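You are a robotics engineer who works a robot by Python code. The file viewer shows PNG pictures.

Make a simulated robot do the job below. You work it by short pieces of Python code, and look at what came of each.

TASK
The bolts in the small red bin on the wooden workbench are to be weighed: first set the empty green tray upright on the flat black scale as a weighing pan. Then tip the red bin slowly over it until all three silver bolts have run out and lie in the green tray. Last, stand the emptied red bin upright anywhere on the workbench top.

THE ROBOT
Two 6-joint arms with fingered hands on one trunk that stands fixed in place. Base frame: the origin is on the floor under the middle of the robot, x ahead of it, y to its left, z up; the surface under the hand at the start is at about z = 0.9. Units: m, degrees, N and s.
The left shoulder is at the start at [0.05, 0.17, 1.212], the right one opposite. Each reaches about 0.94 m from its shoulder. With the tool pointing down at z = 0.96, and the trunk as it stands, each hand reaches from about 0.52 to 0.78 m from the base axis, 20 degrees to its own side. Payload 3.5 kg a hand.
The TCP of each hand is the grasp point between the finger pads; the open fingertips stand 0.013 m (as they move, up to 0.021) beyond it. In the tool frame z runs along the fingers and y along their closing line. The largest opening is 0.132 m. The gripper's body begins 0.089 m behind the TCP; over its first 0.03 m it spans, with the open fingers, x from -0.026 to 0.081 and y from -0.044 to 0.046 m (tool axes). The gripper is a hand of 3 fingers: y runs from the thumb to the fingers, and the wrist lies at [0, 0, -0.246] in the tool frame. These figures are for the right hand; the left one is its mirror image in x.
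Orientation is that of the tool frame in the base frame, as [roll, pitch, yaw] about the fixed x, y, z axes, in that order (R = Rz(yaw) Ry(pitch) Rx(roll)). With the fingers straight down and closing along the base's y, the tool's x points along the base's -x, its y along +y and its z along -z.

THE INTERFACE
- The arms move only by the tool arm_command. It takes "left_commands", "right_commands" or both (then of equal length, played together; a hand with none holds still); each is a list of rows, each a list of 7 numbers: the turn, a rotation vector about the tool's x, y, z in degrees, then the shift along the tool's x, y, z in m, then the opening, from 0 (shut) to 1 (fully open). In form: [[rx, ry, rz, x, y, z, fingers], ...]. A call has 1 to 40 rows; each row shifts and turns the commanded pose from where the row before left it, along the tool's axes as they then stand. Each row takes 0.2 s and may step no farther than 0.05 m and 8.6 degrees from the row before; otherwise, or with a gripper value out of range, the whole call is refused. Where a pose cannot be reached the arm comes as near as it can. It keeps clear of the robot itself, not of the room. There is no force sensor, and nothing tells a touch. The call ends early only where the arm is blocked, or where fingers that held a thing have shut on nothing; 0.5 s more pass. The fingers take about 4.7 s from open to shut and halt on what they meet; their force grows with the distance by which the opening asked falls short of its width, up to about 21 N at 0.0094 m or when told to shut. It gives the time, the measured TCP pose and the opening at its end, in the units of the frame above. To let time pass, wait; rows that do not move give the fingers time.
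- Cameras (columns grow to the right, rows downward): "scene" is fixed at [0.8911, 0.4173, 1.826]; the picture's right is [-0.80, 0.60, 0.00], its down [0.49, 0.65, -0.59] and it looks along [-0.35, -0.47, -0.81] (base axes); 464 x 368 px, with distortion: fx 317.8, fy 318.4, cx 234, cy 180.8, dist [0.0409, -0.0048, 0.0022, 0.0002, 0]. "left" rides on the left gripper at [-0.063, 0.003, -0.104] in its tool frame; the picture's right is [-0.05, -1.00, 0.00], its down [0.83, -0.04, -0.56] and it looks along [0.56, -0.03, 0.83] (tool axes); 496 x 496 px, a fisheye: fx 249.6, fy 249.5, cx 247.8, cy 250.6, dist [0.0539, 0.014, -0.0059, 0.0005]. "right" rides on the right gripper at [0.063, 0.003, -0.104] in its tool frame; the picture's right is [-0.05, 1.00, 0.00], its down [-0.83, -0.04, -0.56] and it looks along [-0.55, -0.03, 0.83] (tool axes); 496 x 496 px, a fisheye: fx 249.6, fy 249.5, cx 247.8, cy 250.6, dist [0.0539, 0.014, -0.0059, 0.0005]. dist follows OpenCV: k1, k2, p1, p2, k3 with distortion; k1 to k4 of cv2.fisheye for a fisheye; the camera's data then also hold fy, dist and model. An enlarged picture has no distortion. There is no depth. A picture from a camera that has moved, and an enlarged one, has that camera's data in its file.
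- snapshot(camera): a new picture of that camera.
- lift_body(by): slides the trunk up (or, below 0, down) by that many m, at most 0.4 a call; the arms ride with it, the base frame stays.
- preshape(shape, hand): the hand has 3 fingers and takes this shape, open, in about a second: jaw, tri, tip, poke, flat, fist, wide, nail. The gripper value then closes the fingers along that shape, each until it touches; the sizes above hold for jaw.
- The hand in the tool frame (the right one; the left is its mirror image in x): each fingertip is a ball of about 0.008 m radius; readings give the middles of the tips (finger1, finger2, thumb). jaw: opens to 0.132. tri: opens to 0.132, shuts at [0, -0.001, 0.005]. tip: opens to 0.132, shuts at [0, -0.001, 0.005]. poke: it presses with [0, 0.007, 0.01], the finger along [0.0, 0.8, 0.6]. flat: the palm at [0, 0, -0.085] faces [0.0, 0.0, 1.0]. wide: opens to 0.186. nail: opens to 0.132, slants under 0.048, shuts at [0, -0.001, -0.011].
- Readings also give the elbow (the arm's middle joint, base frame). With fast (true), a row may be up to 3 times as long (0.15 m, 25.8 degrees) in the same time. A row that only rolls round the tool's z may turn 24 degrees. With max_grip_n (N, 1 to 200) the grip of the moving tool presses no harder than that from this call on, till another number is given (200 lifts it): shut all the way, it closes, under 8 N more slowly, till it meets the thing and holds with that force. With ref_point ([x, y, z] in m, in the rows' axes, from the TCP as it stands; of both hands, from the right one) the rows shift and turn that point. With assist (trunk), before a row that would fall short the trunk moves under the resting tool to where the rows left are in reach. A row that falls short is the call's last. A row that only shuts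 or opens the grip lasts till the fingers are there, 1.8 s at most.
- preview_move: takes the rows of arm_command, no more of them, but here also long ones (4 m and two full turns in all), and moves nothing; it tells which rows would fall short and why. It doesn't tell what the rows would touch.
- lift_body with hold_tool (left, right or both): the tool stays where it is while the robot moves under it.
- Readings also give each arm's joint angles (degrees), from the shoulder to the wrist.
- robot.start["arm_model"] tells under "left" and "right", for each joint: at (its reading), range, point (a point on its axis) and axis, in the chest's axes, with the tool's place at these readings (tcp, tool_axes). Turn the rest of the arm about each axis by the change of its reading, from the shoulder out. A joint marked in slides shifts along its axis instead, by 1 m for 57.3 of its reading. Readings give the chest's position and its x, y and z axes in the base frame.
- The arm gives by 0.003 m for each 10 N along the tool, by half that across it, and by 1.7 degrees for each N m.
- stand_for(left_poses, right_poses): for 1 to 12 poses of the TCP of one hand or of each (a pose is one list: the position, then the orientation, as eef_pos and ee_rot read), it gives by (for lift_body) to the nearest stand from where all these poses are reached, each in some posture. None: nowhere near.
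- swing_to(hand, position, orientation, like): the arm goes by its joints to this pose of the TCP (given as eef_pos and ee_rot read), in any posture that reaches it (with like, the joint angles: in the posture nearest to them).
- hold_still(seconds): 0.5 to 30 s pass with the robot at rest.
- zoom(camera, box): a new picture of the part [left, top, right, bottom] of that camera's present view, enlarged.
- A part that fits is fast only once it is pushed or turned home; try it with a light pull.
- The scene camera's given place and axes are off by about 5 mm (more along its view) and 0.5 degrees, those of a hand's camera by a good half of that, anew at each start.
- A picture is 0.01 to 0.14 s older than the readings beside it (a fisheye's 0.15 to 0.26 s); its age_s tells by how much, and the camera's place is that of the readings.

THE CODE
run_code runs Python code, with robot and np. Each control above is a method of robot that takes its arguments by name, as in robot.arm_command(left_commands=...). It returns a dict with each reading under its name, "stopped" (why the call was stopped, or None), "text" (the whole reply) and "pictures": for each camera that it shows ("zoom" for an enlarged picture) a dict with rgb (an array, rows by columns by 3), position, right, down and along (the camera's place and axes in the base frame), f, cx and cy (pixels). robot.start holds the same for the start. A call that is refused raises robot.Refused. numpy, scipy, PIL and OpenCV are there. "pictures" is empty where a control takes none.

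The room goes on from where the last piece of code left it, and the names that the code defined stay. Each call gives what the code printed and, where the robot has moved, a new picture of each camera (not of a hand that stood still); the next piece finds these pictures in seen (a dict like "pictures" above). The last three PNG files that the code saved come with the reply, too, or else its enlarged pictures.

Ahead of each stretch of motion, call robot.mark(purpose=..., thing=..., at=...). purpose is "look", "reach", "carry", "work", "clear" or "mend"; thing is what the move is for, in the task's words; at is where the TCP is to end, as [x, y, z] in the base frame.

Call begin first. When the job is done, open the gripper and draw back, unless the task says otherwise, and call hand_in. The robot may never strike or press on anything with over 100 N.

Request:
begin()

```text
The code runs in /workdir/runs/start0.
time: 0.0
left_eef_pos: [0.6481, 0.1249, 1.2419]
left_ee_rot: [-180.0, 0.0, -180.0]
left_gripper_width: 0.1319
left_shape: jaw
left_fingertips: [[-0.0117, 0.0742, 0.0049], [0.0127, 0.0739, 0.0052], [0.0012, -0.0749, 0.0044]]
left_joint angles: [-4.3, 114.9, 0.0, 13.7, 0.0, -114.9, 94.3]
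left_elbow: [0.5575, 0.1306, 1.4479]
right_eef_pos: [0.5533, -0.31, 1.1875]
right_ee_rot: [180.0, 0.0, 180.0]
right_gripper_width: 0.1323
right_shape: jaw
right_fingertips: [[0.0127, 0.0744, 0.005], [-0.0119, 0.0741, 0.0052], [-0.0001, -0.0749, 0.0045]]
right_joint angles: [15.6, 113.1, 0.0, 8.4, 0.0, -113.0, -105.6]
right_elbow: [0.4643, -0.2872, 1.3954]
trunk travel left (down, up): [-0.697, 0.013]
chest position: [0.0013, -0.0008, 1.2117]
chest axes: [[1.0, 0.0, -0.001], [0.0, 1.0, 0.0002], [0.001, -0.0002, 1.0]]
at 0 s; pictures: scene, right, left
```

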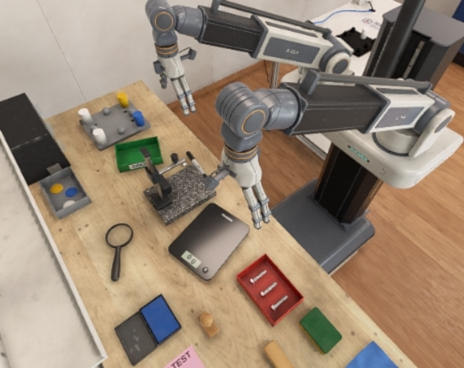

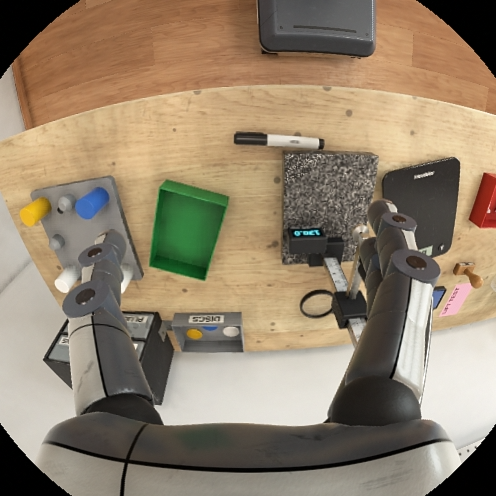

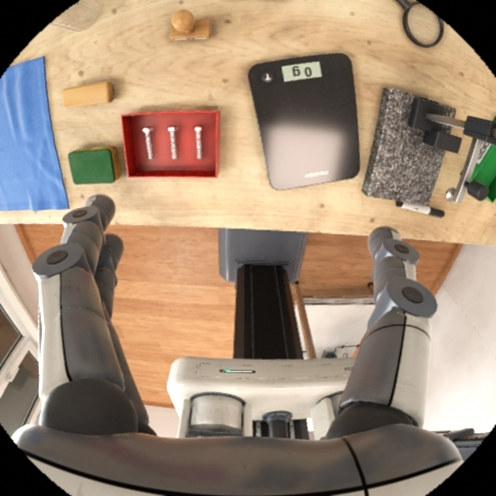

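```python
import cv2, json
from PIL import Image
s=robot.start
print(s.keys())
for k,p in s['pictures'].items():
    print(k,{a:(b if a!='rgb' else b.shape) for a,b in p.items()})
print(s['arm_model'])
for k,p in s['pictures'].items():
    Image.fromarray(p['rgb']).resize((p['rgb'].shape[1]*3,p['rgb'].shape[0]*3),Image.BICUBIC).save(f'{k}0.png')
```

```text
dict_keys(['stopped', 'text', 'time', 'left_eef_pos', 'left_ee_rot', 'left_gripper_width', 'left_shape', 'left_fingertips', 'left_joint angles', 'left_elbow', 'right_eef_pos', 'right_ee_rot', 'right_gripper_width', 'right_shape', 'right_fingertips', 'right_joint angles', 'right_elbow', 'trunk travel left (down, up)', 'chest position', 'chest axes', 'pictures', 'arm_model'])
scene {'position': array([0.8911, 0.4173, 1.826 ]), 'right': array([-0.7984,  0.6021,  0.    ]), 'down': array([ 0.4864,  0.645 , -0.5895]), 'along': array([-0.3549, -0.4706, -0.8078]), 'f': 317.8, 'cx': 234.0, 'cy': 180.8, 'fy': 318.4, 'dist': array([ 0.0409, -0.0048,  0.0022,  0.0002,  0.    ]), 'model': 'radial', 'age_s': 0.038, 'rgb': (368, 464, 3)}
right {'position': array([ 0.491 , -0.3085,  1.2899]), 'right': array([5.130e-02, 9.986e-01, 4.000e-04]), 'down': array([ 0.8308, -0.0429,  0.5548]), 'along': array([ 0.5541, -0.0281, -0.832 ]), 'f': 249.6, 'cx': 247.8, 'cy': 250.6, 'fy': 249.5, 'dist': array([ 0.0539,  0.014 , -0.0059,  0.0005]), 'model': 'fisheye', 'age_s': 0.214, 'rgb': (496, 496, 3)}
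left {'position': array([0.7109, 0.1299, 1.3471]), 'right': array([ 5.250e-02, -9.986e-01, -1.000e-04]), 'down': array([-0.8304, -0.0437,  0.5554]), 'along': array([-0.5547, -0.0291, -0.8316]), 'f': 249.6, 'cx': 247.8, 'cy': 250.6, 'fy': 249.5, 'dist': array([ 0.0539,  0.014 , -0.0059,  0.0005]), 'model': 'fisheye', 'age_s': 0.176, 'rgb': (496, 496, 3)}
{'left': {'at': [-4.32, 114.92, 0.0, 13.72, 0.01, -114.9, 94.34], 'range': [[-107.0, 107.0], [38.0, 138.0], [0.0, 0.0], [0.0, 16.0], [-164.0, 164.0], [-115.0, 115.0], [-172.0, 172.0]], 'point': [[0.0489, 0.1702, -0.1292], [0.0487, 0.1703, 0.0008], [0.3199, 0.1498, 0.1275], [0.5544, 0.1322, 0.2371], [0.5544, 0.1322, 0.2371], [0.6448, 0.1253, 0.2793], [0.6449, 0.1253, 0.2143]], 'axis': [[-0.001, 0.0002, 1.0], [-0.0752, -0.9972, 0.0002], [0.0, 0.0, 0.0], [0.9039, -0.0681, 0.4224], [-0.9039, 0.0681, -0.4224], [-0.0753, -0.9972, 0.0003], [-0.0014, 0.0004, 1.0]], 'slides': [False, False, False, True, False, False, False], 'tcp': [0.6451, 0.1252, 0.0329], 'tool_axes': [[-1.0, -0.0003, -0.0014], [-0.0003, 1.0, -0.0004], [0.0014, -0.0004, -1.0]]}, 'right': {'at': [15.61, 113.08, 0.0, 8.43, 0.02, -113.03, -105.6], 'range': [[-107.0, 107.0], [38.0, 138.0], [0.0, 0.0], [0.0, 16.0], [-164.0, 164.0], [-115.0, 115.0], [-172.0, 172.0]], 'point': [[0.0489, -0.1698, -0.1292], [0.0487, -0.1697, 0.0008], [0.3144, -0.244, 0.1187], [0.4624, -0.2853, 0.1844], [0.4624, -0.2853, 0.1844], [0.551, -0.3101, 0.2237], [0.5511, -0.3101, 0.1587]], 'axis': [[0.001, -0.0002, -1.0], [-0.2691, -0.9631, -0.0001], [0.0, 0.0, 0.0], [0.8856, -0.2475, 0.393], [0.8856, -0.2475, 0.393], [-0.269, -0.9631, -0.0004], [0.002, -0.0001, -1.0]], 'slides': [False, False, False, True, False, False, False], 'tcp': [0.5515, -0.3101, -0.0226], 'tool_axes': [[-1.0, 0.0, -0.002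], [0.0, 1.0, -0.0001], [0.002, -0.0001, -1.0]]}}
at 0 s; pictures: scene0.png, right0.png, left0.png
```

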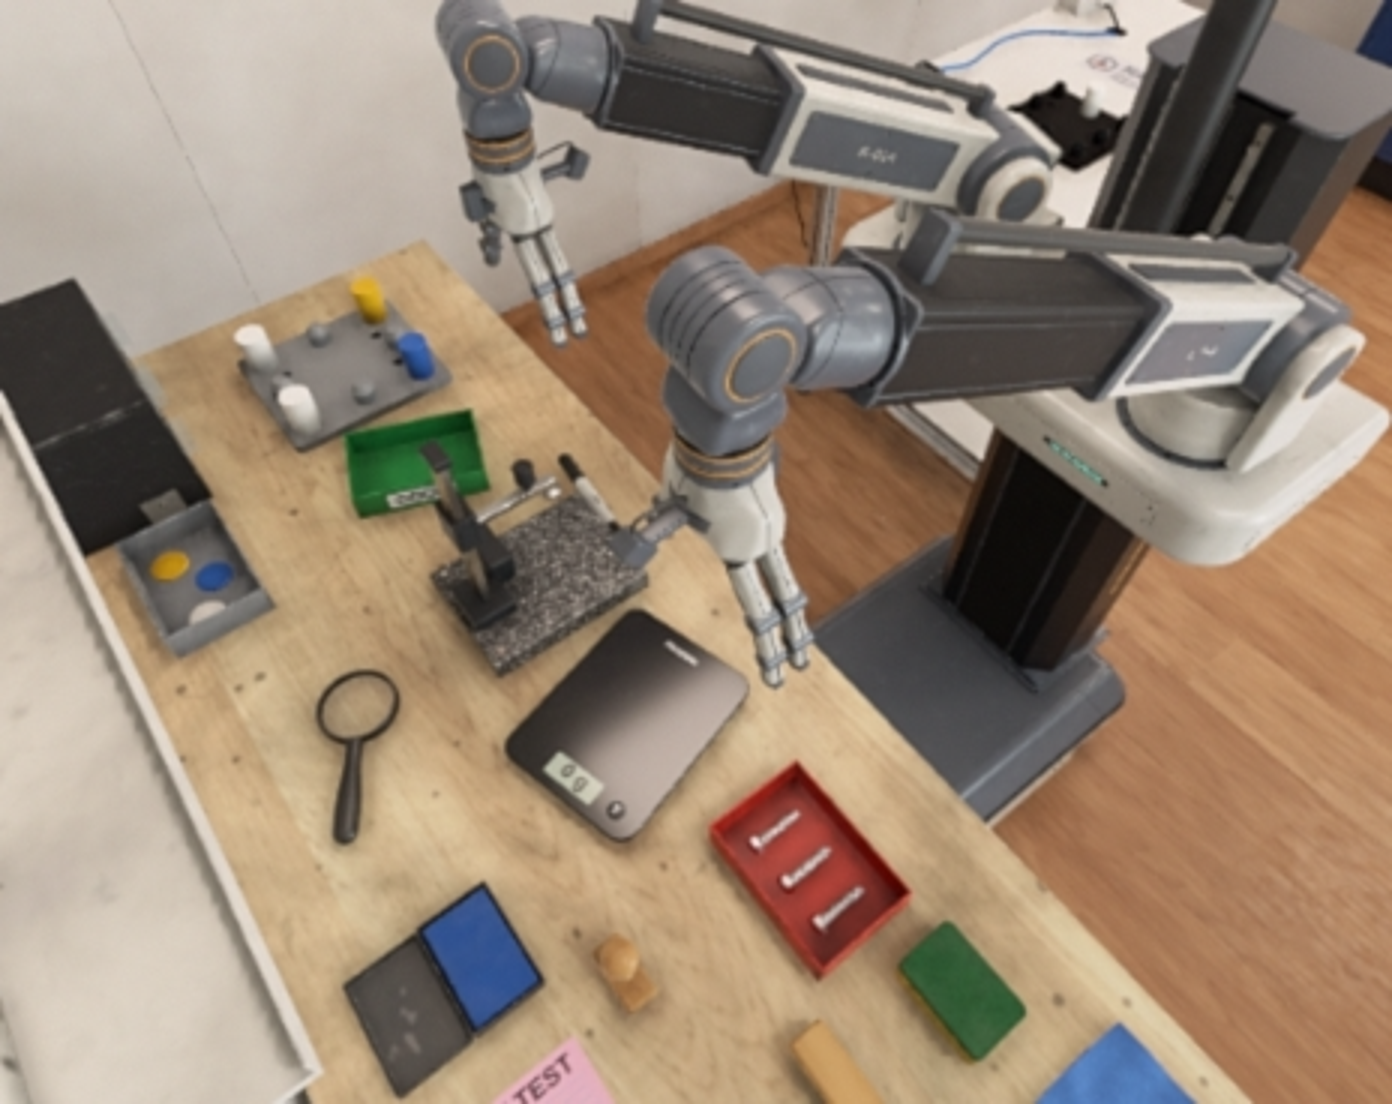

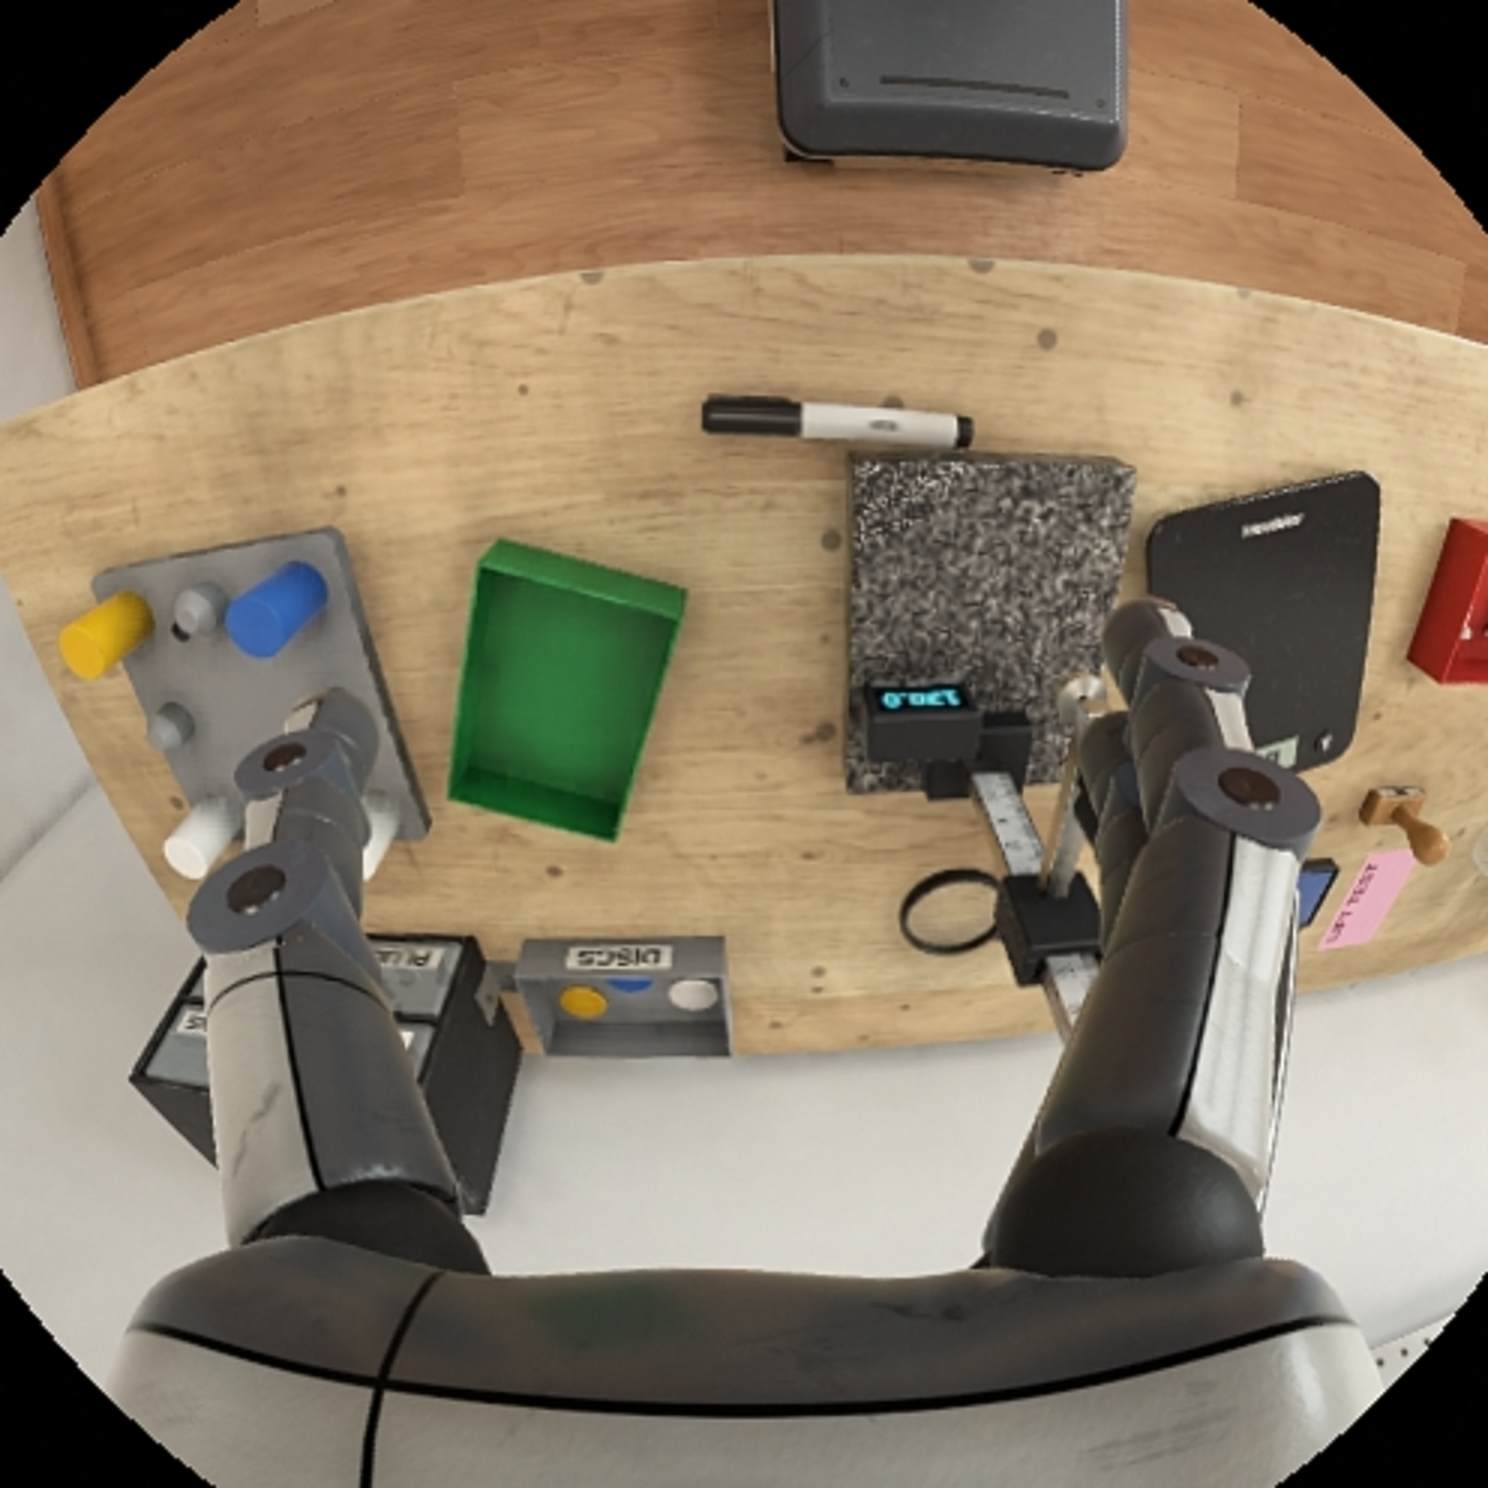

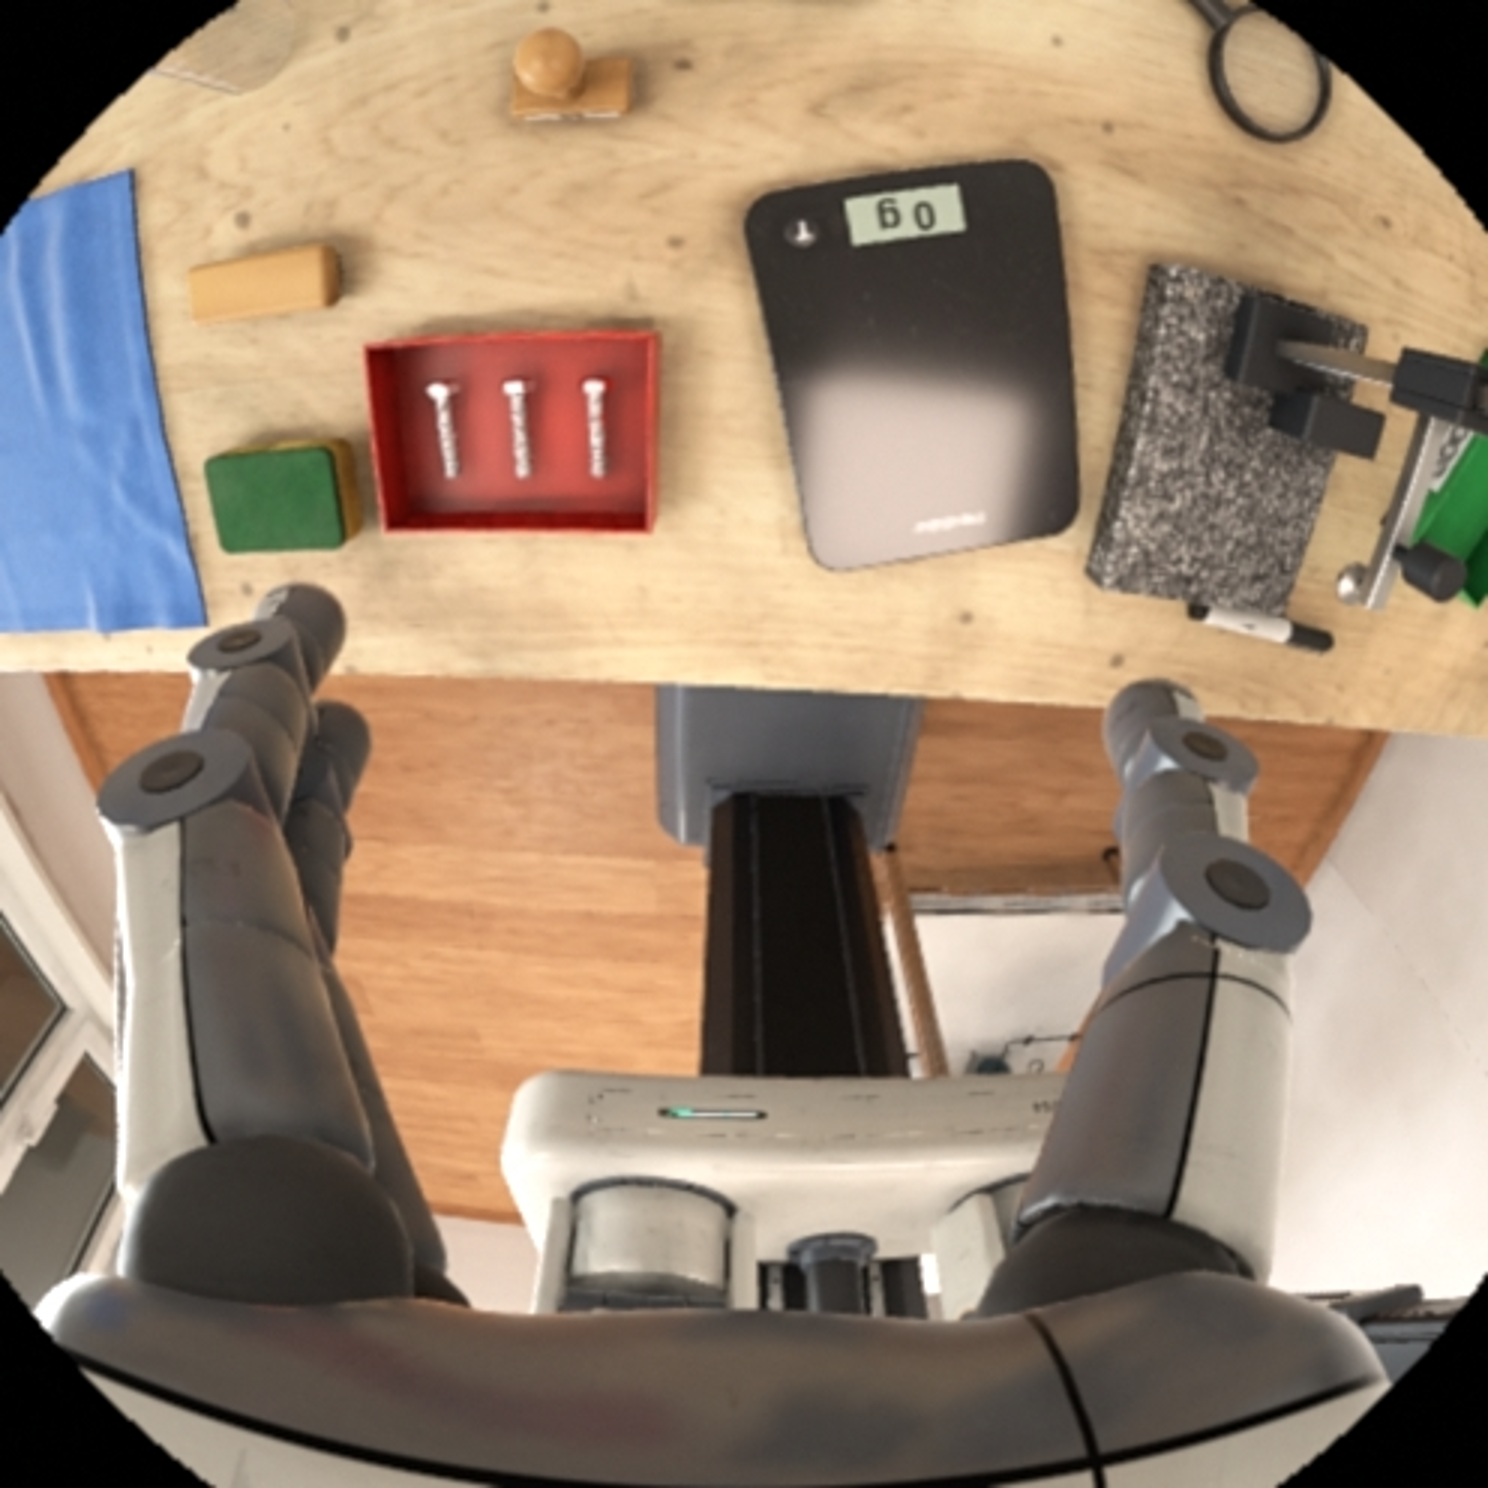

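```python
from scipy.spatial.transform import Rotation as Rot
from scipy.optimize import least_squares
def ray(p,u,v):
    K=np.array([[p['f'],0,p['cx']],[0,p.get('fy',p['f']),p['cy']],[0,0,1.]])
    pt=np.array([[[u,v]]],float)
    m=p.get('model',None)
    if m=='fisheye':
        x,y=cv2.fisheye.undistortPoints(pt,K,np.array(p['dist'],float).reshape(4,1))[0,0]
    elif m=='radial':
        x,y=cv2.undistortPoints(pt,K,np.array(p['dist'],float))[0,0]
    else:
        x,y=(u-p['cx'])/p['f'],(v-p['cy'])/p.get('fy',p['f'])
    d=x*np.array(p['right'])+y*np.array(p['down'])+np.array(p['along'])
    return np.array(p['position']),d/np.linalg.norm(d)
def onz(p,u,v,z):
    o,d=ray(p,u,v); return o+d*(z-o[2])/d[2]
def proj(p,P):
    P=np.atleast_2d(P)-np.array(p['position'])
    c=np.stack([P@np.array(p['right']),P@np.array(p['down']),P@np.array(p['along'])],1)
    K=np.array([[p['f'],0,p['cx']],[0,p.get('fy',p['f']),p['cy']],[0,0,1.]])
    m=p.get('model',None)
    if m=='fisheye':
        r=np.hypot(c[:,0],c[:,1]); th=np.arctan2(r,c[:,2]); k=p['dist']
        td=th*(1+k[0]*th**2+k[1]*th**4+k[2]*th**6+k[3]*th**8)
        return np.stack([K[0,0]*td*c[:,0]/r+K[0,2],K[1,1]*td*c[:,1]/r+K[1,2]],1)
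    if m=='radial':
        return cv2.projectPoints(c.reshape(-1,1,3),np.zeros(3),np.zeros(3),K,np.array(p['dist'],float))[0][:,0]
    return np.stack([K[0,0]*c[:,0]/c[:,2]+K[0,2],K[1,1]*c[:,1]/c[:,2]+K[1,2]],1)
def tri(*rs):
    A=np.zeros((3,3));b=np.zeros(3)
    for o,d in rs:
        M=np.eye(3)-np.outer(d,d);A+=M;b+=M@o
    P=np.linalg.solve(A,b)
    return P,[np.linalg.norm((np.eye(3)-np.outer(d,d))@(P-o)) for o,d in rs]
np.set_printoptions(precision=4,suppress=True)
S0=dict(s['pictures'])
Z={}
def zoom(name,cam,box):
    r=robot.zoom(camera=cam,box=box); p=r['pictures']['zoom']; Z[name]=p
    print(name,p['rgb'].shape,{a:b for a,b in p.items() if a!='rgb'})
    Image.fromarray(p['rgb']).save(name+'.png'); return p
zoom('sg','scene',[100,120,180,190])
zoom('rg','right',[135,170,245,290])
zoom('lr','left',[110,90,230,195])
```

```text
sg (374, 464, 3) {'position': array([0.8911, 0.4173, 1.826 ]), 'right': array([-0.7984,  0.6021,  0.    ]), 'down': array([ 0.4864,  0.645 , -0.5895]), 'along': array([-0.3549, -0.4706, -0.8078]), 'f': 1701.1, 'cx': 732.5, 'cy': 324.5, 'age_s': 0.038}
rg (496, 496, 3) {'position': array([ 0.491 , -0.3085,  1.2899]), 'right': array([0.0513, 0.9986, 0.0004]), 'down': array([ 0.8308, -0.0429,  0.5548]), 'along': array([ 0.5541, -0.0281, -0.832 ]), 'f': 949.6, 'cx': 487.8, 'cy': 335.6, 'age_s': 0.214}
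lr (496, 496, 3) {'position': array([0.7109, 0.1299, 1.3471]), 'right': array([ 0.0525, -0.9986, -0.0001]), 'down': array([-0.8304, -0.0437,  0.5554]), 'along': array([-0.5547, -0.0291, -0.8316]), 'f': 801.6, 'cx': 553.7, 'cy': 661.4, 'age_s': 0.176}
at 0 s; pictures: sg.png, rg.png, lr.png
```

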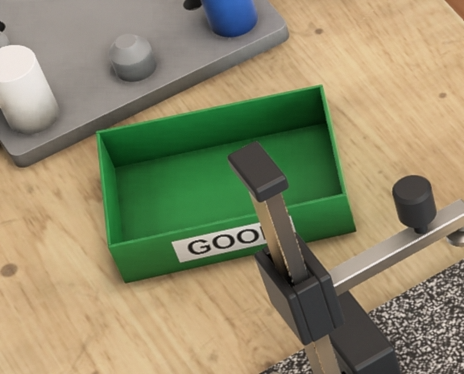

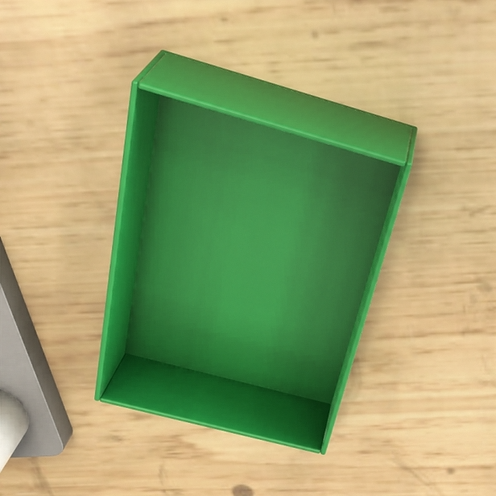

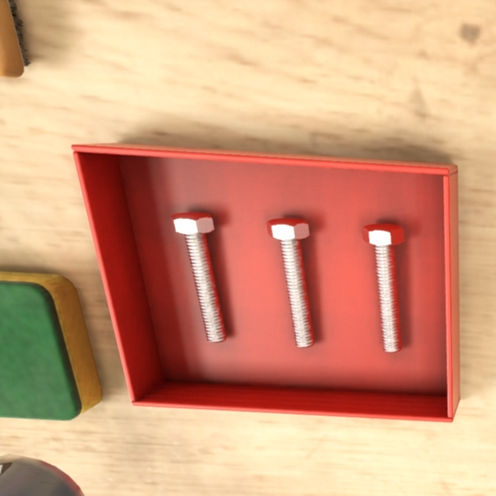

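```python
zoom('sr','scene',[225,245,315,335])
zoom('ss','scene',[160,195,260,290])
zoom('ls','left',[235,40,375,200])
```

```text
sr (374, 464, 3) {'position': array([0.8911, 0.4173, 1.826 ]), 'right': array([-0.7984,  0.6021,  0.    ]), 'down': array([ 0.4864,  0.645 , -0.5895]), 'along': array([-0.3549, -0.4706, -0.8078]), 'f': 1344.3, 'cx': 80.3, 'cy': -269.5, 'age_s': 0.038}
ss (374, 464, 3) {'position': array([0.8911, 0.4173, 1.826 ]), 'right': array([-0.7984,  0.6021,  0.    ]), 'down': array([ 0.4864,  0.645 , -0.5895]), 'along': array([-0.3549, -0.4706, -0.8078]), 'f': 1262.1, 'cx': 327.0, 'cy': -56.2, 'age_s': 0.038}
ls (496, 496, 3) {'position': array([0.7109, 0.1299, 1.3471]), 'right': array([ 0.0525, -0.9986, -0.0001]), 'down': array([-0.8304, -0.0437,  0.5554]), 'along': array([-0.5547, -0.0291, -0.8316]), 'f': 519.0, 'cx': 82.5, 'cy': 602.2, 'age_s': 0.176}
at 0 s; pictures: sr.png, ss.png, ls.png
```

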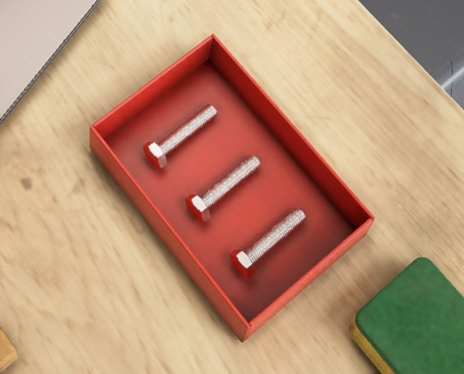

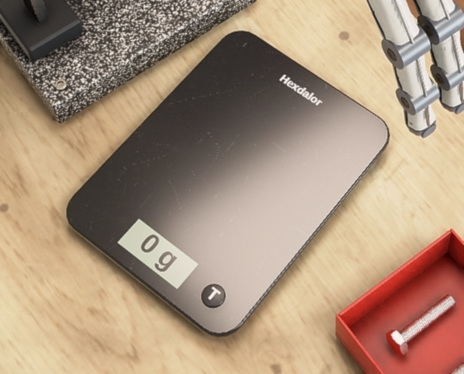

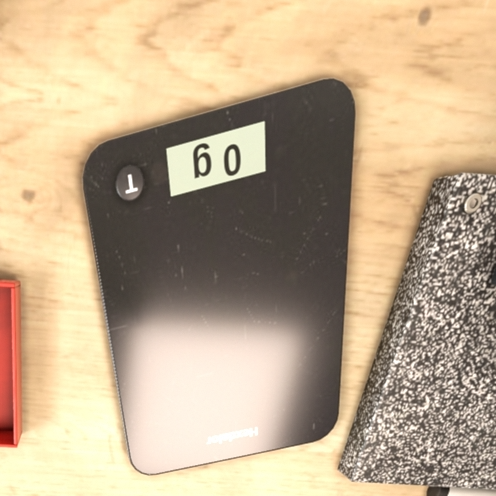

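```python
def T(*a):
    P,e=tri(*[ray(Z[n] if n in Z else S0[n],u,v) for n,u,v in a]); return P,np.round(e,4)
for n,a,b in [('A',(97,131),(95,400)),('B',(323,85),(133,81)),('C',(345,194),(411,165)),('D',(109,245),(325,454)),("C'",(355,231),(417,127))]:
    print('green',n,T(('sg',*a),('rg',*b)))
for n,a,b in [('-x-y',(213,35),(452,421)),('-x+y',(375,219),(132,405)),('+x+y',(249,326),(72,146)),('+x-y',(90,126),(451,168))]:
    print('red',n,T(('sr',*a),('lr',*b)))
for n,a,b in [('T',(213,295),(130,183)),('d1',(138,219),(265,171)),('d2',(197,263),(171,196)),('d3',(177,290),(166,149)),('d4',(117,243),(265,122))]:
    print('scale',n,T(('ss',*a),('ls',*b)))
for n,a,b in [('b1',(213,109),(391,350)),('b2',(257,160),(305,346)),('b3',(303,213),(216,340))]:
    print('bolt',n,T(('sr',*a),('lr',*b)))
zoom('sh','scene',[125,135,235,235])
zoom('rh','right',[265,135,400,365])
zoom('lh','left',[350,70,496,230])
```

```text
green A (array([ 0.756 , -0.5085,  0.9333]), array([0.0006, 0.0006]))
green B (array([ 0.6056, -0.4515,  0.933 ]), array([0.0014, 0.0014]))
green C (array([ 0.6446, -0.3481,  0.936 ]), array([0.0017, 0.0017]))
green D (array([ 0.7936, -0.4046,  0.9355]), array([0.0012, 0.0012]))
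green C' (array([ 0.6446, -0.3483,  0.8958]), array([0.002, 0.002]))
red -x-y (array([0.591 , 0.1729, 0.958 ]), array([0.0017, 0.0017]))
red -x+y (array([0.5887, 0.3284, 0.954 ]), array([0.0011, 0.0011]))
red +x+y (array([0.6944, 0.3283, 0.9529]), array([0.0009, 0.0009]))
red +x-y (array([0.6955, 0.1715, 0.9514]), array([0.0018, 0.0018]))
scale T (array([0.7527, 0.1001, 0.9281]), array([0.0029, 0.0029]))
scale d1 (array([0.7639, 0.0128, 0.9176]), array([0.0034, 0.0034]))
scale d2 (array([0.748 , 0.0727, 0.9268]), array([0.0035, 0.0035]))
scale d3 (array([0.7709, 0.0787, 0.921 ]), array([0.003, 0.003]))
scale d4 (array([0.7871, 0.0183, 0.9152]), array([0.0029, 0.0029]))
bolt b1 (array([0.6156, 0.2058, 0.9279]), array([0.0018, 0.0018]))
bolt b2 (array([0.614 , 0.2496, 0.9241]), array([0.0014, 0.0014]))
bolt b3 (array([0.6137, 0.294 , 0.9237]), array([0.0007, 0.0007]))
sh (374, 464, 3) {'position': array([0.8911, 0.4173, 1.826 ]), 'right': array([-0.7984,  0.6021,  0.    ]), 'down': array([ 0.4864,  0.645 , -0.5895]), 'along': array([-0.3549, -0.4706, -0.8078]), 'f': 1191.3, 'cx': 433.3, 'cy': 171.2, 'age_s': 0.038}
rh (496, 496, 3) {'position': array([ 0.491 , -0.3085,  1.2899]), 'right': array([0.0513, 0.9986, 0.0004]), 'down': array([ 0.8308, -0.0429,  0.5548]), 'along': array([ 0.5541, -0.0281, -0.832 ]), 'f': 450.4, 'cx': 68.1, 'cy': 249.2, 'age_s': 0.214}
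lh (496, 496, 3) {'position': array([0.7109, 0.1299, 1.3471]), 'right': array([ 0.0525, -0.9986, -0.0001]), 'down': array([-0.8304, -0.0437,  0.5554]), 'along': array([-0.5547, -0.0291, -0.8316]), 'f': 241.0, 'cx': -21.1, 'cy': 516.7, 'age_s': 0.176}
at 0 s; pictures: sh.png, rh.png, lh.png
```

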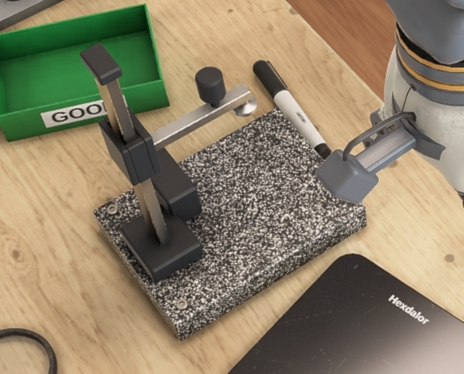

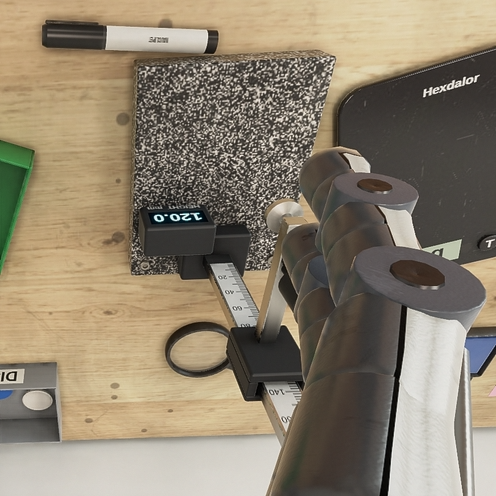

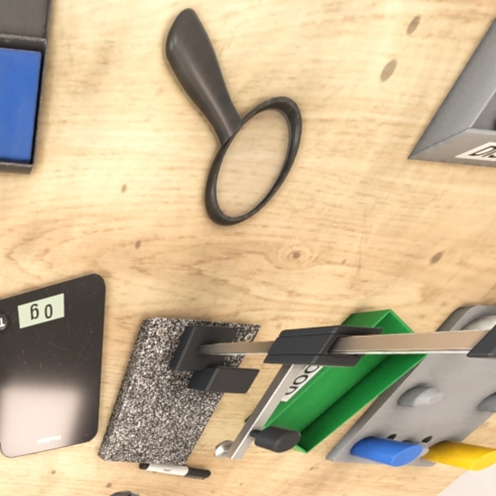

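```python
zoom('sL','scene',[200,140,300,235])
zoom('sR','scene',[140,30,220,125])
pr=S0['right']
def Rm(e): return Rot.from_euler('xyz',e,degrees=True).as_matrix()
def tool_pt(p,u,v,pos,rot,x):
    o,d=ray(p,u,v); R=Rm(rot); o=R.T@(o-np.array(pos)); d=R.T@d
    return o+d*(x-o[0])/d[0]
for n,(u,v),x in [('th dist',(287,757),0.011),('th mid',(257,890),0.012),('th tip',(337,728),0.0),('th base',(370,1260),0.0),('f dist',(1197,657),0.022),('f mid',(1248,788),0.023),('f tip',(1147,640),0.012),('f base',(1130,1230),0.012)]:
    print(n,tool_pt(pr,(u-1)/3,(v-1)/3,s['right_eef_pos'],s['right_ee_rot'],x))
print('gauge knob',T(('sh',208,75),('lh',288,441)))
print('gauge foot',T(('sh',246,107),('lh',224,448),('rh',284,216)))
print('gauge screw',T(('sh',113,210),('rh',146,266)))
print('gauge top',T(('sh',110,76),('lh',490,345)))
zoom('rf','right',[330,170,470,440])
```

```text
sL (374, 464, 3) {'position': array([0.8911, 0.4173, 1.826 ]), 'right': array([-0.7984,  0.6021,  0.    ]), 'down': array([ 0.4864,  0.645 , -0.5895]), 'along': array([-0.3549, -0.4706, -0.8078]), 'f': 1253.6, 'cx': 168.9, 'cy': 160.6, 'age_s': 0.038}
sR (374, 464, 3) {'position': array([0.8911, 0.4173, 1.826 ]), 'right': array([-0.7984,  0.6021,  0.    ]), 'down': array([ 0.4864,  0.645 , -0.5895]), 'along': array([-0.3549, -0.4706, -0.8078]), 'f': 1263.2, 'cx': 445.6, 'cy': 594.7, 'age_s': 0.038}
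th dist [ 0.011  -0.0679 -0.0213]
th mid [ 0.012  -0.0555 -0.0503]
th tip [ 0.     -0.0766  0.0052]
th base [-0.     -0.0335 -0.0839]
f dist [ 0.022   0.0576 -0.0242]
f mid [ 0.023  0.047 -0.053]
f tip [0.012  0.0653 0.0015]
f base [ 0.012   0.0247 -0.0863]
gauge knob (array([ 0.6546, -0.1988,  1.0911]), array([0.0014, 0.0014]))
gauge foot (array([ 0.6333, -0.183 ,  1.0484]), array([0.0019, 0.0026, 0.0007]))
gauge screw (array([ 0.7558, -0.2453,  0.9291]), array([0.0007, 0.0007]))
gauge top (array([ 0.7348, -0.1802,  1.1653]), array([0.0027, 0.0027]))
rf (496, 496, 3) {'position': array([ 0.491 , -0.3085,  1.2899]), 'right': array([0.0513, 0.9986, 0.0004]), 'down': array([ 0.8308, -0.0429,  0.5548]), 'along': array([ 0.5541, -0.0281, -0.832 ]), 'f': 296.9, 'cx': -19.1, 'cy': 127.8, 'age_s': 0.214}
at 0 s; pictures: sL.png, sR.png, rf.png
```

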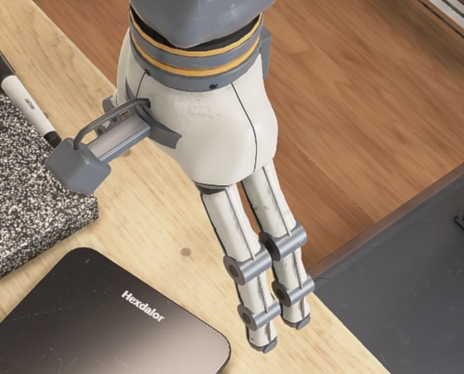

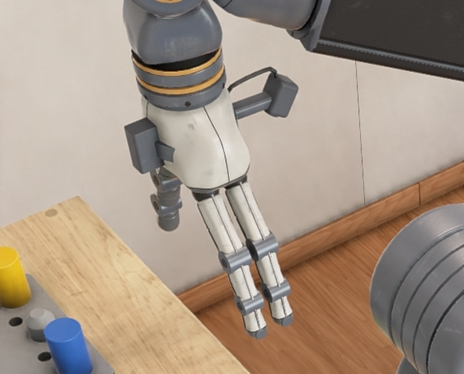

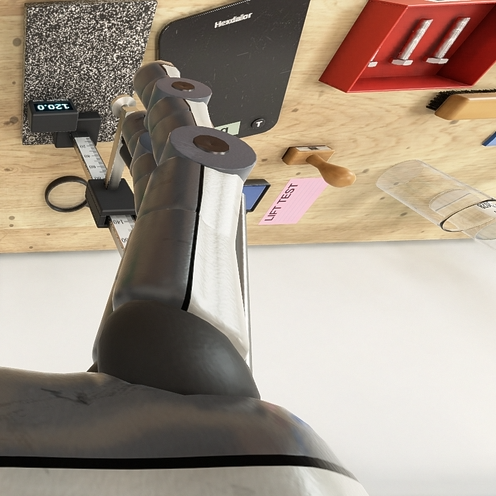

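```python
def zs(cam,boxes):
    out=[]
    for b in boxes:
        out.append(robot.zoom(camera=cam,box=b)['pictures']['zoom'])
    return out
M={}
M['scene']=zs('scene',[[x,y,x+120,y+96] for x in (40,140,240) for y in (100,186,272)])
M['left']=zs('left',[[x,y,x+120,y+120] for x in (50,150,250,350) for y in (20,120)])
M['right']=zs('right',[[x,y,x+120,y+120] for x in (90,190,290,375) for y in (80,170,250)])
def ortho(ps,z,xr=(0.44,1.04),yr=(-0.6,0.55),res=0.001):
    xs=np.arange(xr[1],xr[0],-res); ys=np.arange(yr[1],yr[0],-res)
    X,Y=np.meshgrid(xs,ys,indexing='ij'); P=np.stack([X.ravel(),Y.ravel(),np.full(X.size,z)],1)
    out=np.zeros(X.shape+(3,),np.uint8); best=np.zeros(X.shape)
    for p in ps:
        uv=proj(p,P).reshape(X.shape+(2,)).astype(np.float32)
        h,w=p['rgb'].shape[:2]
        sc=np.minimum(np.minimum(uv[...,0],w-1-uv[...,0]),np.minimum(uv[...,1],h-1-uv[...,1]))
        sc[((P-p['position'])@p['along']).reshape(X.shape)<0]=-1
        im=cv2.remap(p['rgb'],uv[...,0],uv[...,1],cv2.INTER_LINEAR)
        m=sc>best; out[m]=im[m]; best[m]=sc[m]
    return out
O={k:ortho(M[k],0.9) for k in M}
for k in O: Image.fromarray(O[k]).save('o_'+k+'.png')
```

```text
at 0 s; pictures: o_scene.png, o_left.png, o_right.png
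```

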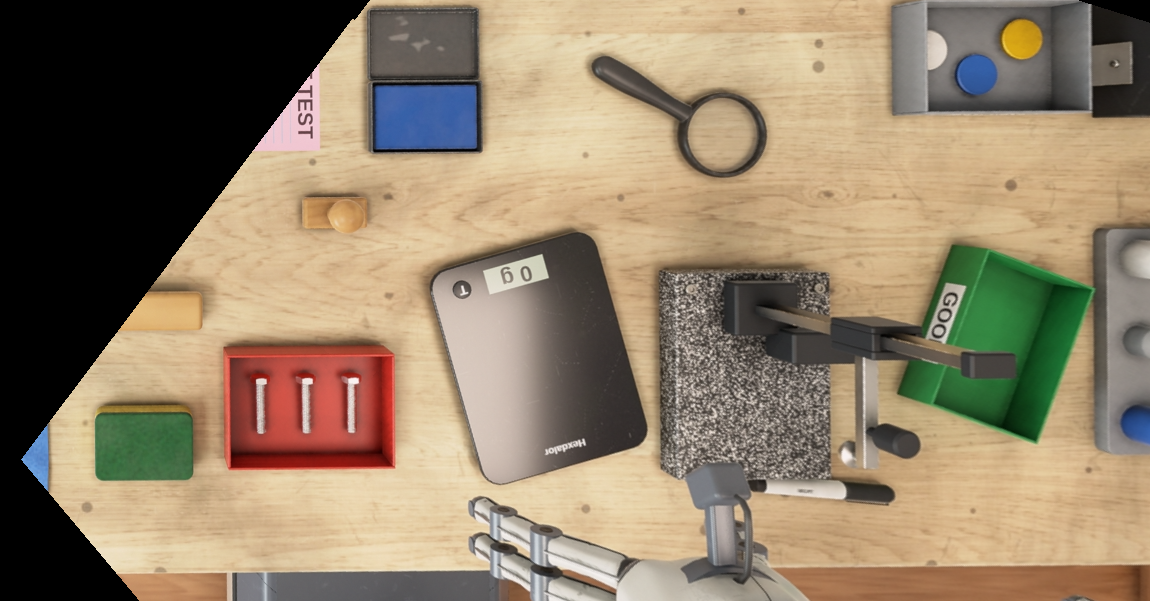

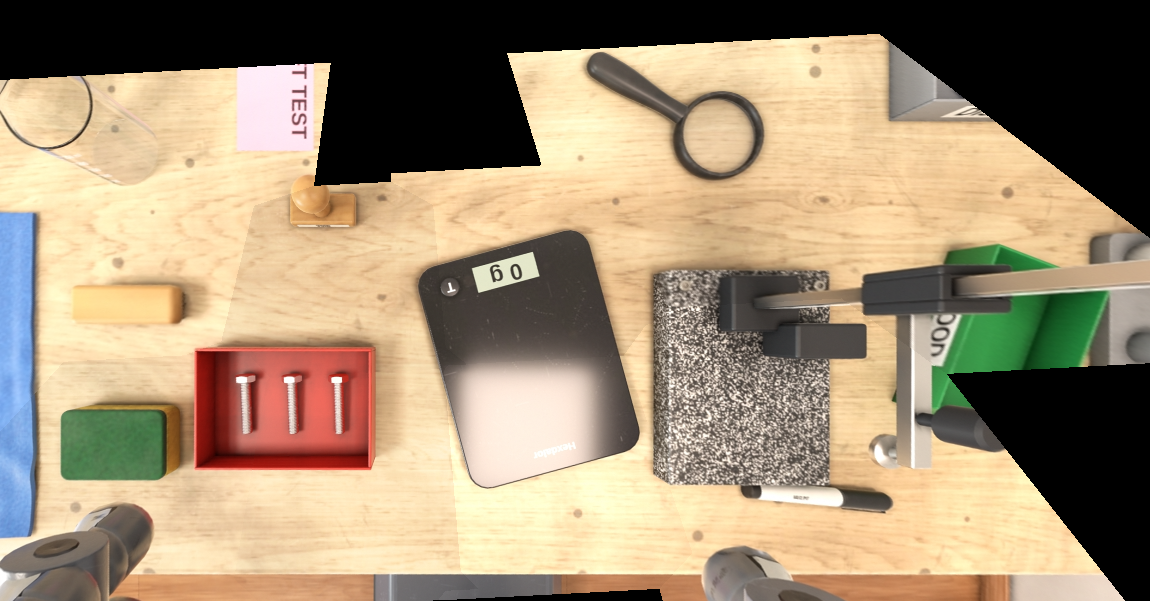

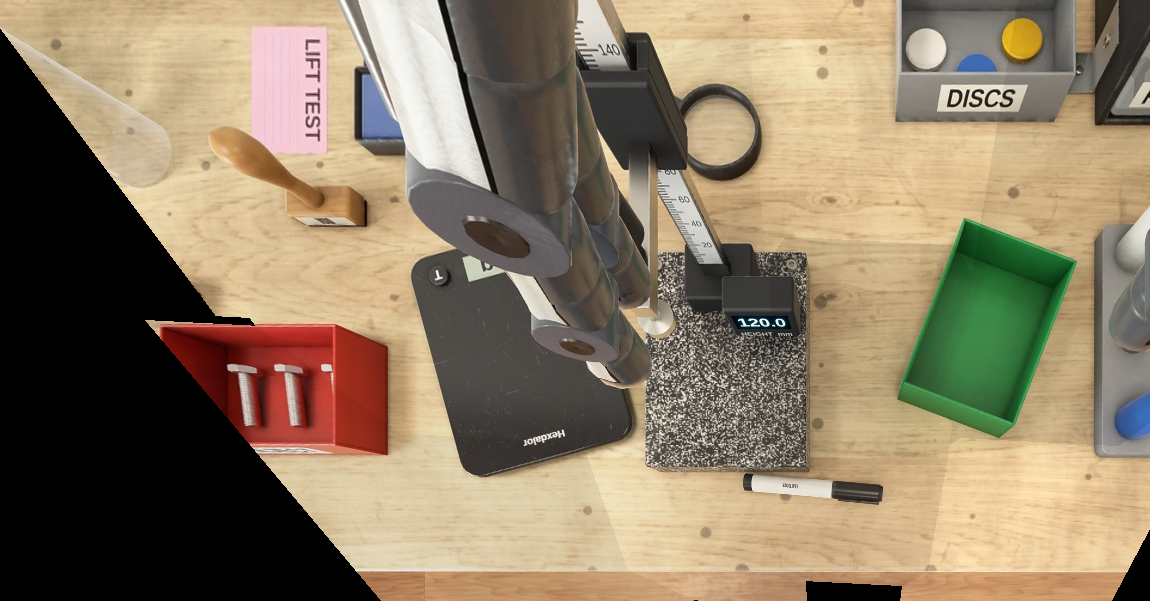

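```python
kn=[dict(scene=(585,509),left=(578,513),right=(587,510)),dict(scene=(818,67),left=(815,72),right=(822,73)),dict(scene=(818,44),left=(816,48),right=(823,50)),
dict(scene=(1011,185),left=(1007,192),right=(1013,191)),dict(left=(697,536),right=(705,532)),dict(scene=(974,513),left=(967,519),right=(972,516)),dict(scene=(87,507),left=(75,507)),
dict(scene=(312,162),left=(306,162)),dict(scene=(620,198),left=(615,201)),dict(scene=(585,155),left=(581,158)),dict(scene=(389,296),left=(381,297),right=(394,297)),
dict(left=(189,162),right=(205,165)),dict(left=(114,128),right=(130,131)),dict(scene=(1088,470),right=(1088,477)),dict(scene=(741,11),right=(746,17))]
def cen(im,c,r,w=7):
    g=im[r-w:r+w+1,c-w:c+w+1].astype(float).mean(2); d=np.clip(np.percentile(g,70)-g,0,None); d=np.clip(d-0.35*d.max(),0,None)
    yy,xx=np.mgrid[-w:w+1,-w:w+1]; return c+(d*xx).sum()/d.sum(), r+(d*yy).sum()/d.sum()
def o2w(c,r): return np.array([1.04-r*.001,0.55-c*.001,0.9])
obs=[]
for i,k in enumerate(kn):
    for cam,(c,r) in k.items():
        P=o2w(*cen(O[cam],c,r)); d=P-S0[cam]['position']; obs.append((i,cam,d/np.linalg.norm(d)))
free={'gA':dict(scene=(1094,289),right=(1076,261)),'gB':dict(scene=(1038,443),right=(1015,425)),'gC':dict(scene=(923,400),right=(903,381)),'gD':dict(scene=(987,248),right=(965,218)),
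'r--':dict(scene=(395,468),left=(373,469),right=(333,446)),'r+-':dict(scene=(394,355),left=(372,348),right=(334,324)),'r++':dict(scene=(224,356),left=(195,349),right=(160,325)),'r-+':dict(scene=(226,469),left=(195,468)),
'T':dict(scene=(462,289),left=(450,287),right=(438,275))}
names=list(free)
for j,n in enumerate(names):
    for cam,(c,r) in free[n].items():
        if n in('gC','gD') and cam=='scene':
            d=ray(Z['sg'],*{'gC':(345,194),'gD':(109,245)}[n])[1]
        else:
            d=o2w(c,r)-S0[cam]['position']; d/=np.linalg.norm(d)
        obs.append((len(kn)+j,cam,d))
cams=['scene','left','right']
def unpack(x):
    C={c:(x[6*i:6*i+3],x[6*i+3:6*i+6]) for i,c in enumerate(cams)}
    zt=x[18]; K=np.c_[x[19:19+2*len(kn)].reshape(-1,2),np.full(len(kn),zt)]; F=x[19+2*len(kn):].reshape(-1,3)
    return C,zt,np.r_[K,F]
def res(x):
    C,zt,P=unpack(x); r=[]
    for i,c,d in obs:
        o=S0[c]['position']+C[c][0]; dd=Rot.from_rotvec(C[c][1]).apply(d); r+=list(np.cross(dd,P[i]-o)/0.0005)
    for c in cams:
        k=1 if c=='scene' else .6
        r+=list(C[c][0]/(0.004*k))+list(C[c][1]/(np.radians(.4)*k))
    return np.array(r)
x0=np.r_[np.zeros(18),0.9,np.ravel([o2w(*list(k.values())[0])[:2] for k in kn]),np.ravel([o2w(*list(free[n].values())[0]) for n in names])]
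sol=least_squares(res,x0); C,zt,P=unpack(sol.x)
print('table',zt,'rms',np.sqrt(np.mean(sol.fun**2)), 'sd', np.sqrt(np.linalg.inv(sol.jac.T@sol.jac)[18,18]))
for c in cams: print(c,C[c][0],np.degrees(C[c][1]))
G=dict(zip(names,P[len(kn):]))
for n in names: print(n,G[n])
def corr(p,c):
    q=dict(p); R=Rot.from_rotvec(C[c][1]); q['position']=p['position']+C[c][0]
    for a in('right','down','along'): q[a]=R.apply(p[a])
    return q
```

```text
table 0.8989770395537358 rms 0.5124655706771747 sd 0.0027447754376351287
scene [0.0026 0.0019 0.0018] [ 0.066   0.0859 -0.3953]
left [-0.     -0.0032 -0.0017] [-0.0089 -0.0919  0.172 ]
right [-0.0009  0.0025  0.001 ] [ 0.1262 -0.0907  0.1643]
gA [ 0.7516 -0.5011  0.9385]
gB [ 0.6037 -0.447   0.9377]
gC [ 0.6422 -0.3446  0.9385]
gD [ 0.79   -0.4005  0.9387]
r-- [0.5836 0.1701 0.9387]
r+- [0.6934 0.1706 0.939 ]
r++ [0.6928 0.3331 0.9364]
r-+ [0.5835 0.3325 0.9356]
T [0.7521 0.0982 0.9188]
at 0 s; pictures: none, as the robot has not moved
```

```python
ims=[]
for k in ('scene','left'):
    ims.append(ortho([corr(p,k) for p in M[k]],0.917,(0.53,0.83),(-0.13,0.19),0.0005))
Image.fromarray(np.hstack(ims)).save('scale_o.png')
AM=s['arm_model']
def fk(hand,q,chest=np.array([0.0013,-0.0008,1.2117])):
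    m=AM[hand]; R=np.eye(3); t=np.zeros(3); pts=[]
    for i in range(7):
        a=np.array(m['axis'][i]); p=np.array(m['point'][i]); d=q[i]-m['at'][i]
        if np.linalg.norm(a)>0:
            a=a/np.linalg.norm(a)
            if m['slides'][i]: t=t+R@(a*d/57.3)
            else:
                Ri=Rot.from_rotvec(a*np.radians(d)).as_matrix(); t=t+R@(p-Ri@p); R=R@Ri
        pts.append(R@p+t+chest)
    return R@np.array(m['tcp'])+t+chest, R@np.array(m['tool_axes']).T, pts
def ik(hand,P,R,q0):
    idx=[0,1,3,4,5,6]
    def f(x):
        q=np.zeros(7); q[idx]=x; p,r,_=fk(hand,q); return np.r_[(p-P)*100,Rot.from_matrix(r@R.T).as_rotvec()*20]
    o=least_squares(f,np.array(q0,float)[idx]); q=np.zeros(7); q[idx]=o.x; return q
def Rz(a): return Rot.from_euler('z',a,degrees=True).as_matrix()
def Rx(a): return Rot.from_euler('x',a,degrees=True).as_matrix()
R0=Rm([180,0,180])
q=s['right_joint angles']
for P,yaw in [((0.697,-0.423,1.0),-20.4),((0.697,-0.423,0.93),-20.4),((0.58,-0.3,1.17),-10),((0.57,-0.1,1.17),5),((0.66,0.02,0.95),15)]:
    q=ik('right',np.array(P),Rz(yaw)@R0,q); print(P,np.round(q,1))
q=s['left_joint angles']
for P,yaw,th in [((0.638,0.27,1.15),0,35),((0.638,0.25,0.93),0,0),((0.65,0.04,1.05),15,0),((0.655,0.03,1.06),15,45),((0.655,0.03,1.06),15,90),((0.65,0.07,1.03),15,130),((0.65,0.08,1.03),15,145)]:
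    R=Rz(yaw)@Rx(35-th)@Rz(-90)@R0
    q=ik('left',np.array(P),R,q); print(P,th,np.round(q,1),'z',R[:,2],'cam',np.array(P)+R@[-.063,0,-.104],'wrist',np.array(P)-.246*R[:,2])
```

```text
(0.697, -0.423, 1.0) [ 21.3  92.7   0.   15.8  -0.  -92.8 -90.9]
(0.697, -0.423, 0.93) [ 21.3  87.    0.   15.8  -0.  -87.  -90.9]
(0.58, -0.3, 1.17) [  13.7  110.4    0.     9.3   -0.  -110.5  -93.7]
(0.57, -0.1, 1.17) [  -7.7  111.2    0.     8.2    0.  -111.2  -87.3]
(0.66, 0.02, 0.95) [-17.3  88.5   0.   12.6   0.  -88.5 -87.6]
(0.638, 0.27, 1.15) 35 [   9.7  107.1    0.    11.7   -0.  -107.1   -9.7] z [ 0.  0. -1.] cam [0.638 0.207 1.254] wrist [0.638 0.27  1.396]
(0.638, 0.25, 0.93) 0 [ -5.9  82.2   0.   10.1 -34.8 -87.    9.3] z [ 0.      0.5736 -0.8192] cam [0.638  0.1387 0.9791] wrist [0.638  0.1089 1.1315]
(0.65, 0.04, 1.05) 0 [ -22.7   93.2    0.    15.5  -29.6 -113.4   30.6] z [-0.1485  0.554  -0.8192] cam [ 0.6788 -0.0675  1.0991] wrist [ 0.6865 -0.0963  1.2515]
(0.655, 0.03, 1.06) 45 [ -9.4  98.5   0.   10.8   9.1 -94.3  25.4] z [ 0.0449 -0.1677 -0.9848] cam [ 0.6664 -0.0125  1.1734] wrist [0.6439 0.0713 1.3023]
(0.655, 0.03, 1.06) 90 [  5.7  88.8   0.    7.8  54.8 -81.8   4.4] z [ 0.212  -0.7912 -0.5736] cam [0.6423 0.0774 1.1713] wrist [0.6028 0.2246 1.2011]
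(0.65, 0.07, 1.03) 130 [ 14.4  69.7   0.    9.8  94.9 -91.2 -20.2] z [ 0.2578 -0.9623  0.0872] cam [0.6218 0.1754 1.0837] wrist [0.5866 0.3067 1.0086]
(0.65, 0.08, 1.03) 145 [ 14.   64.3   0.   11.3 108.5 -97.6 -24.5] z [ 0.2432 -0.9077  0.342 ] cam [0.6191 0.1952 1.0536] wrist [0.5902 0.3033 0.9459]
at 0 s; pictures: scale_o.png
```

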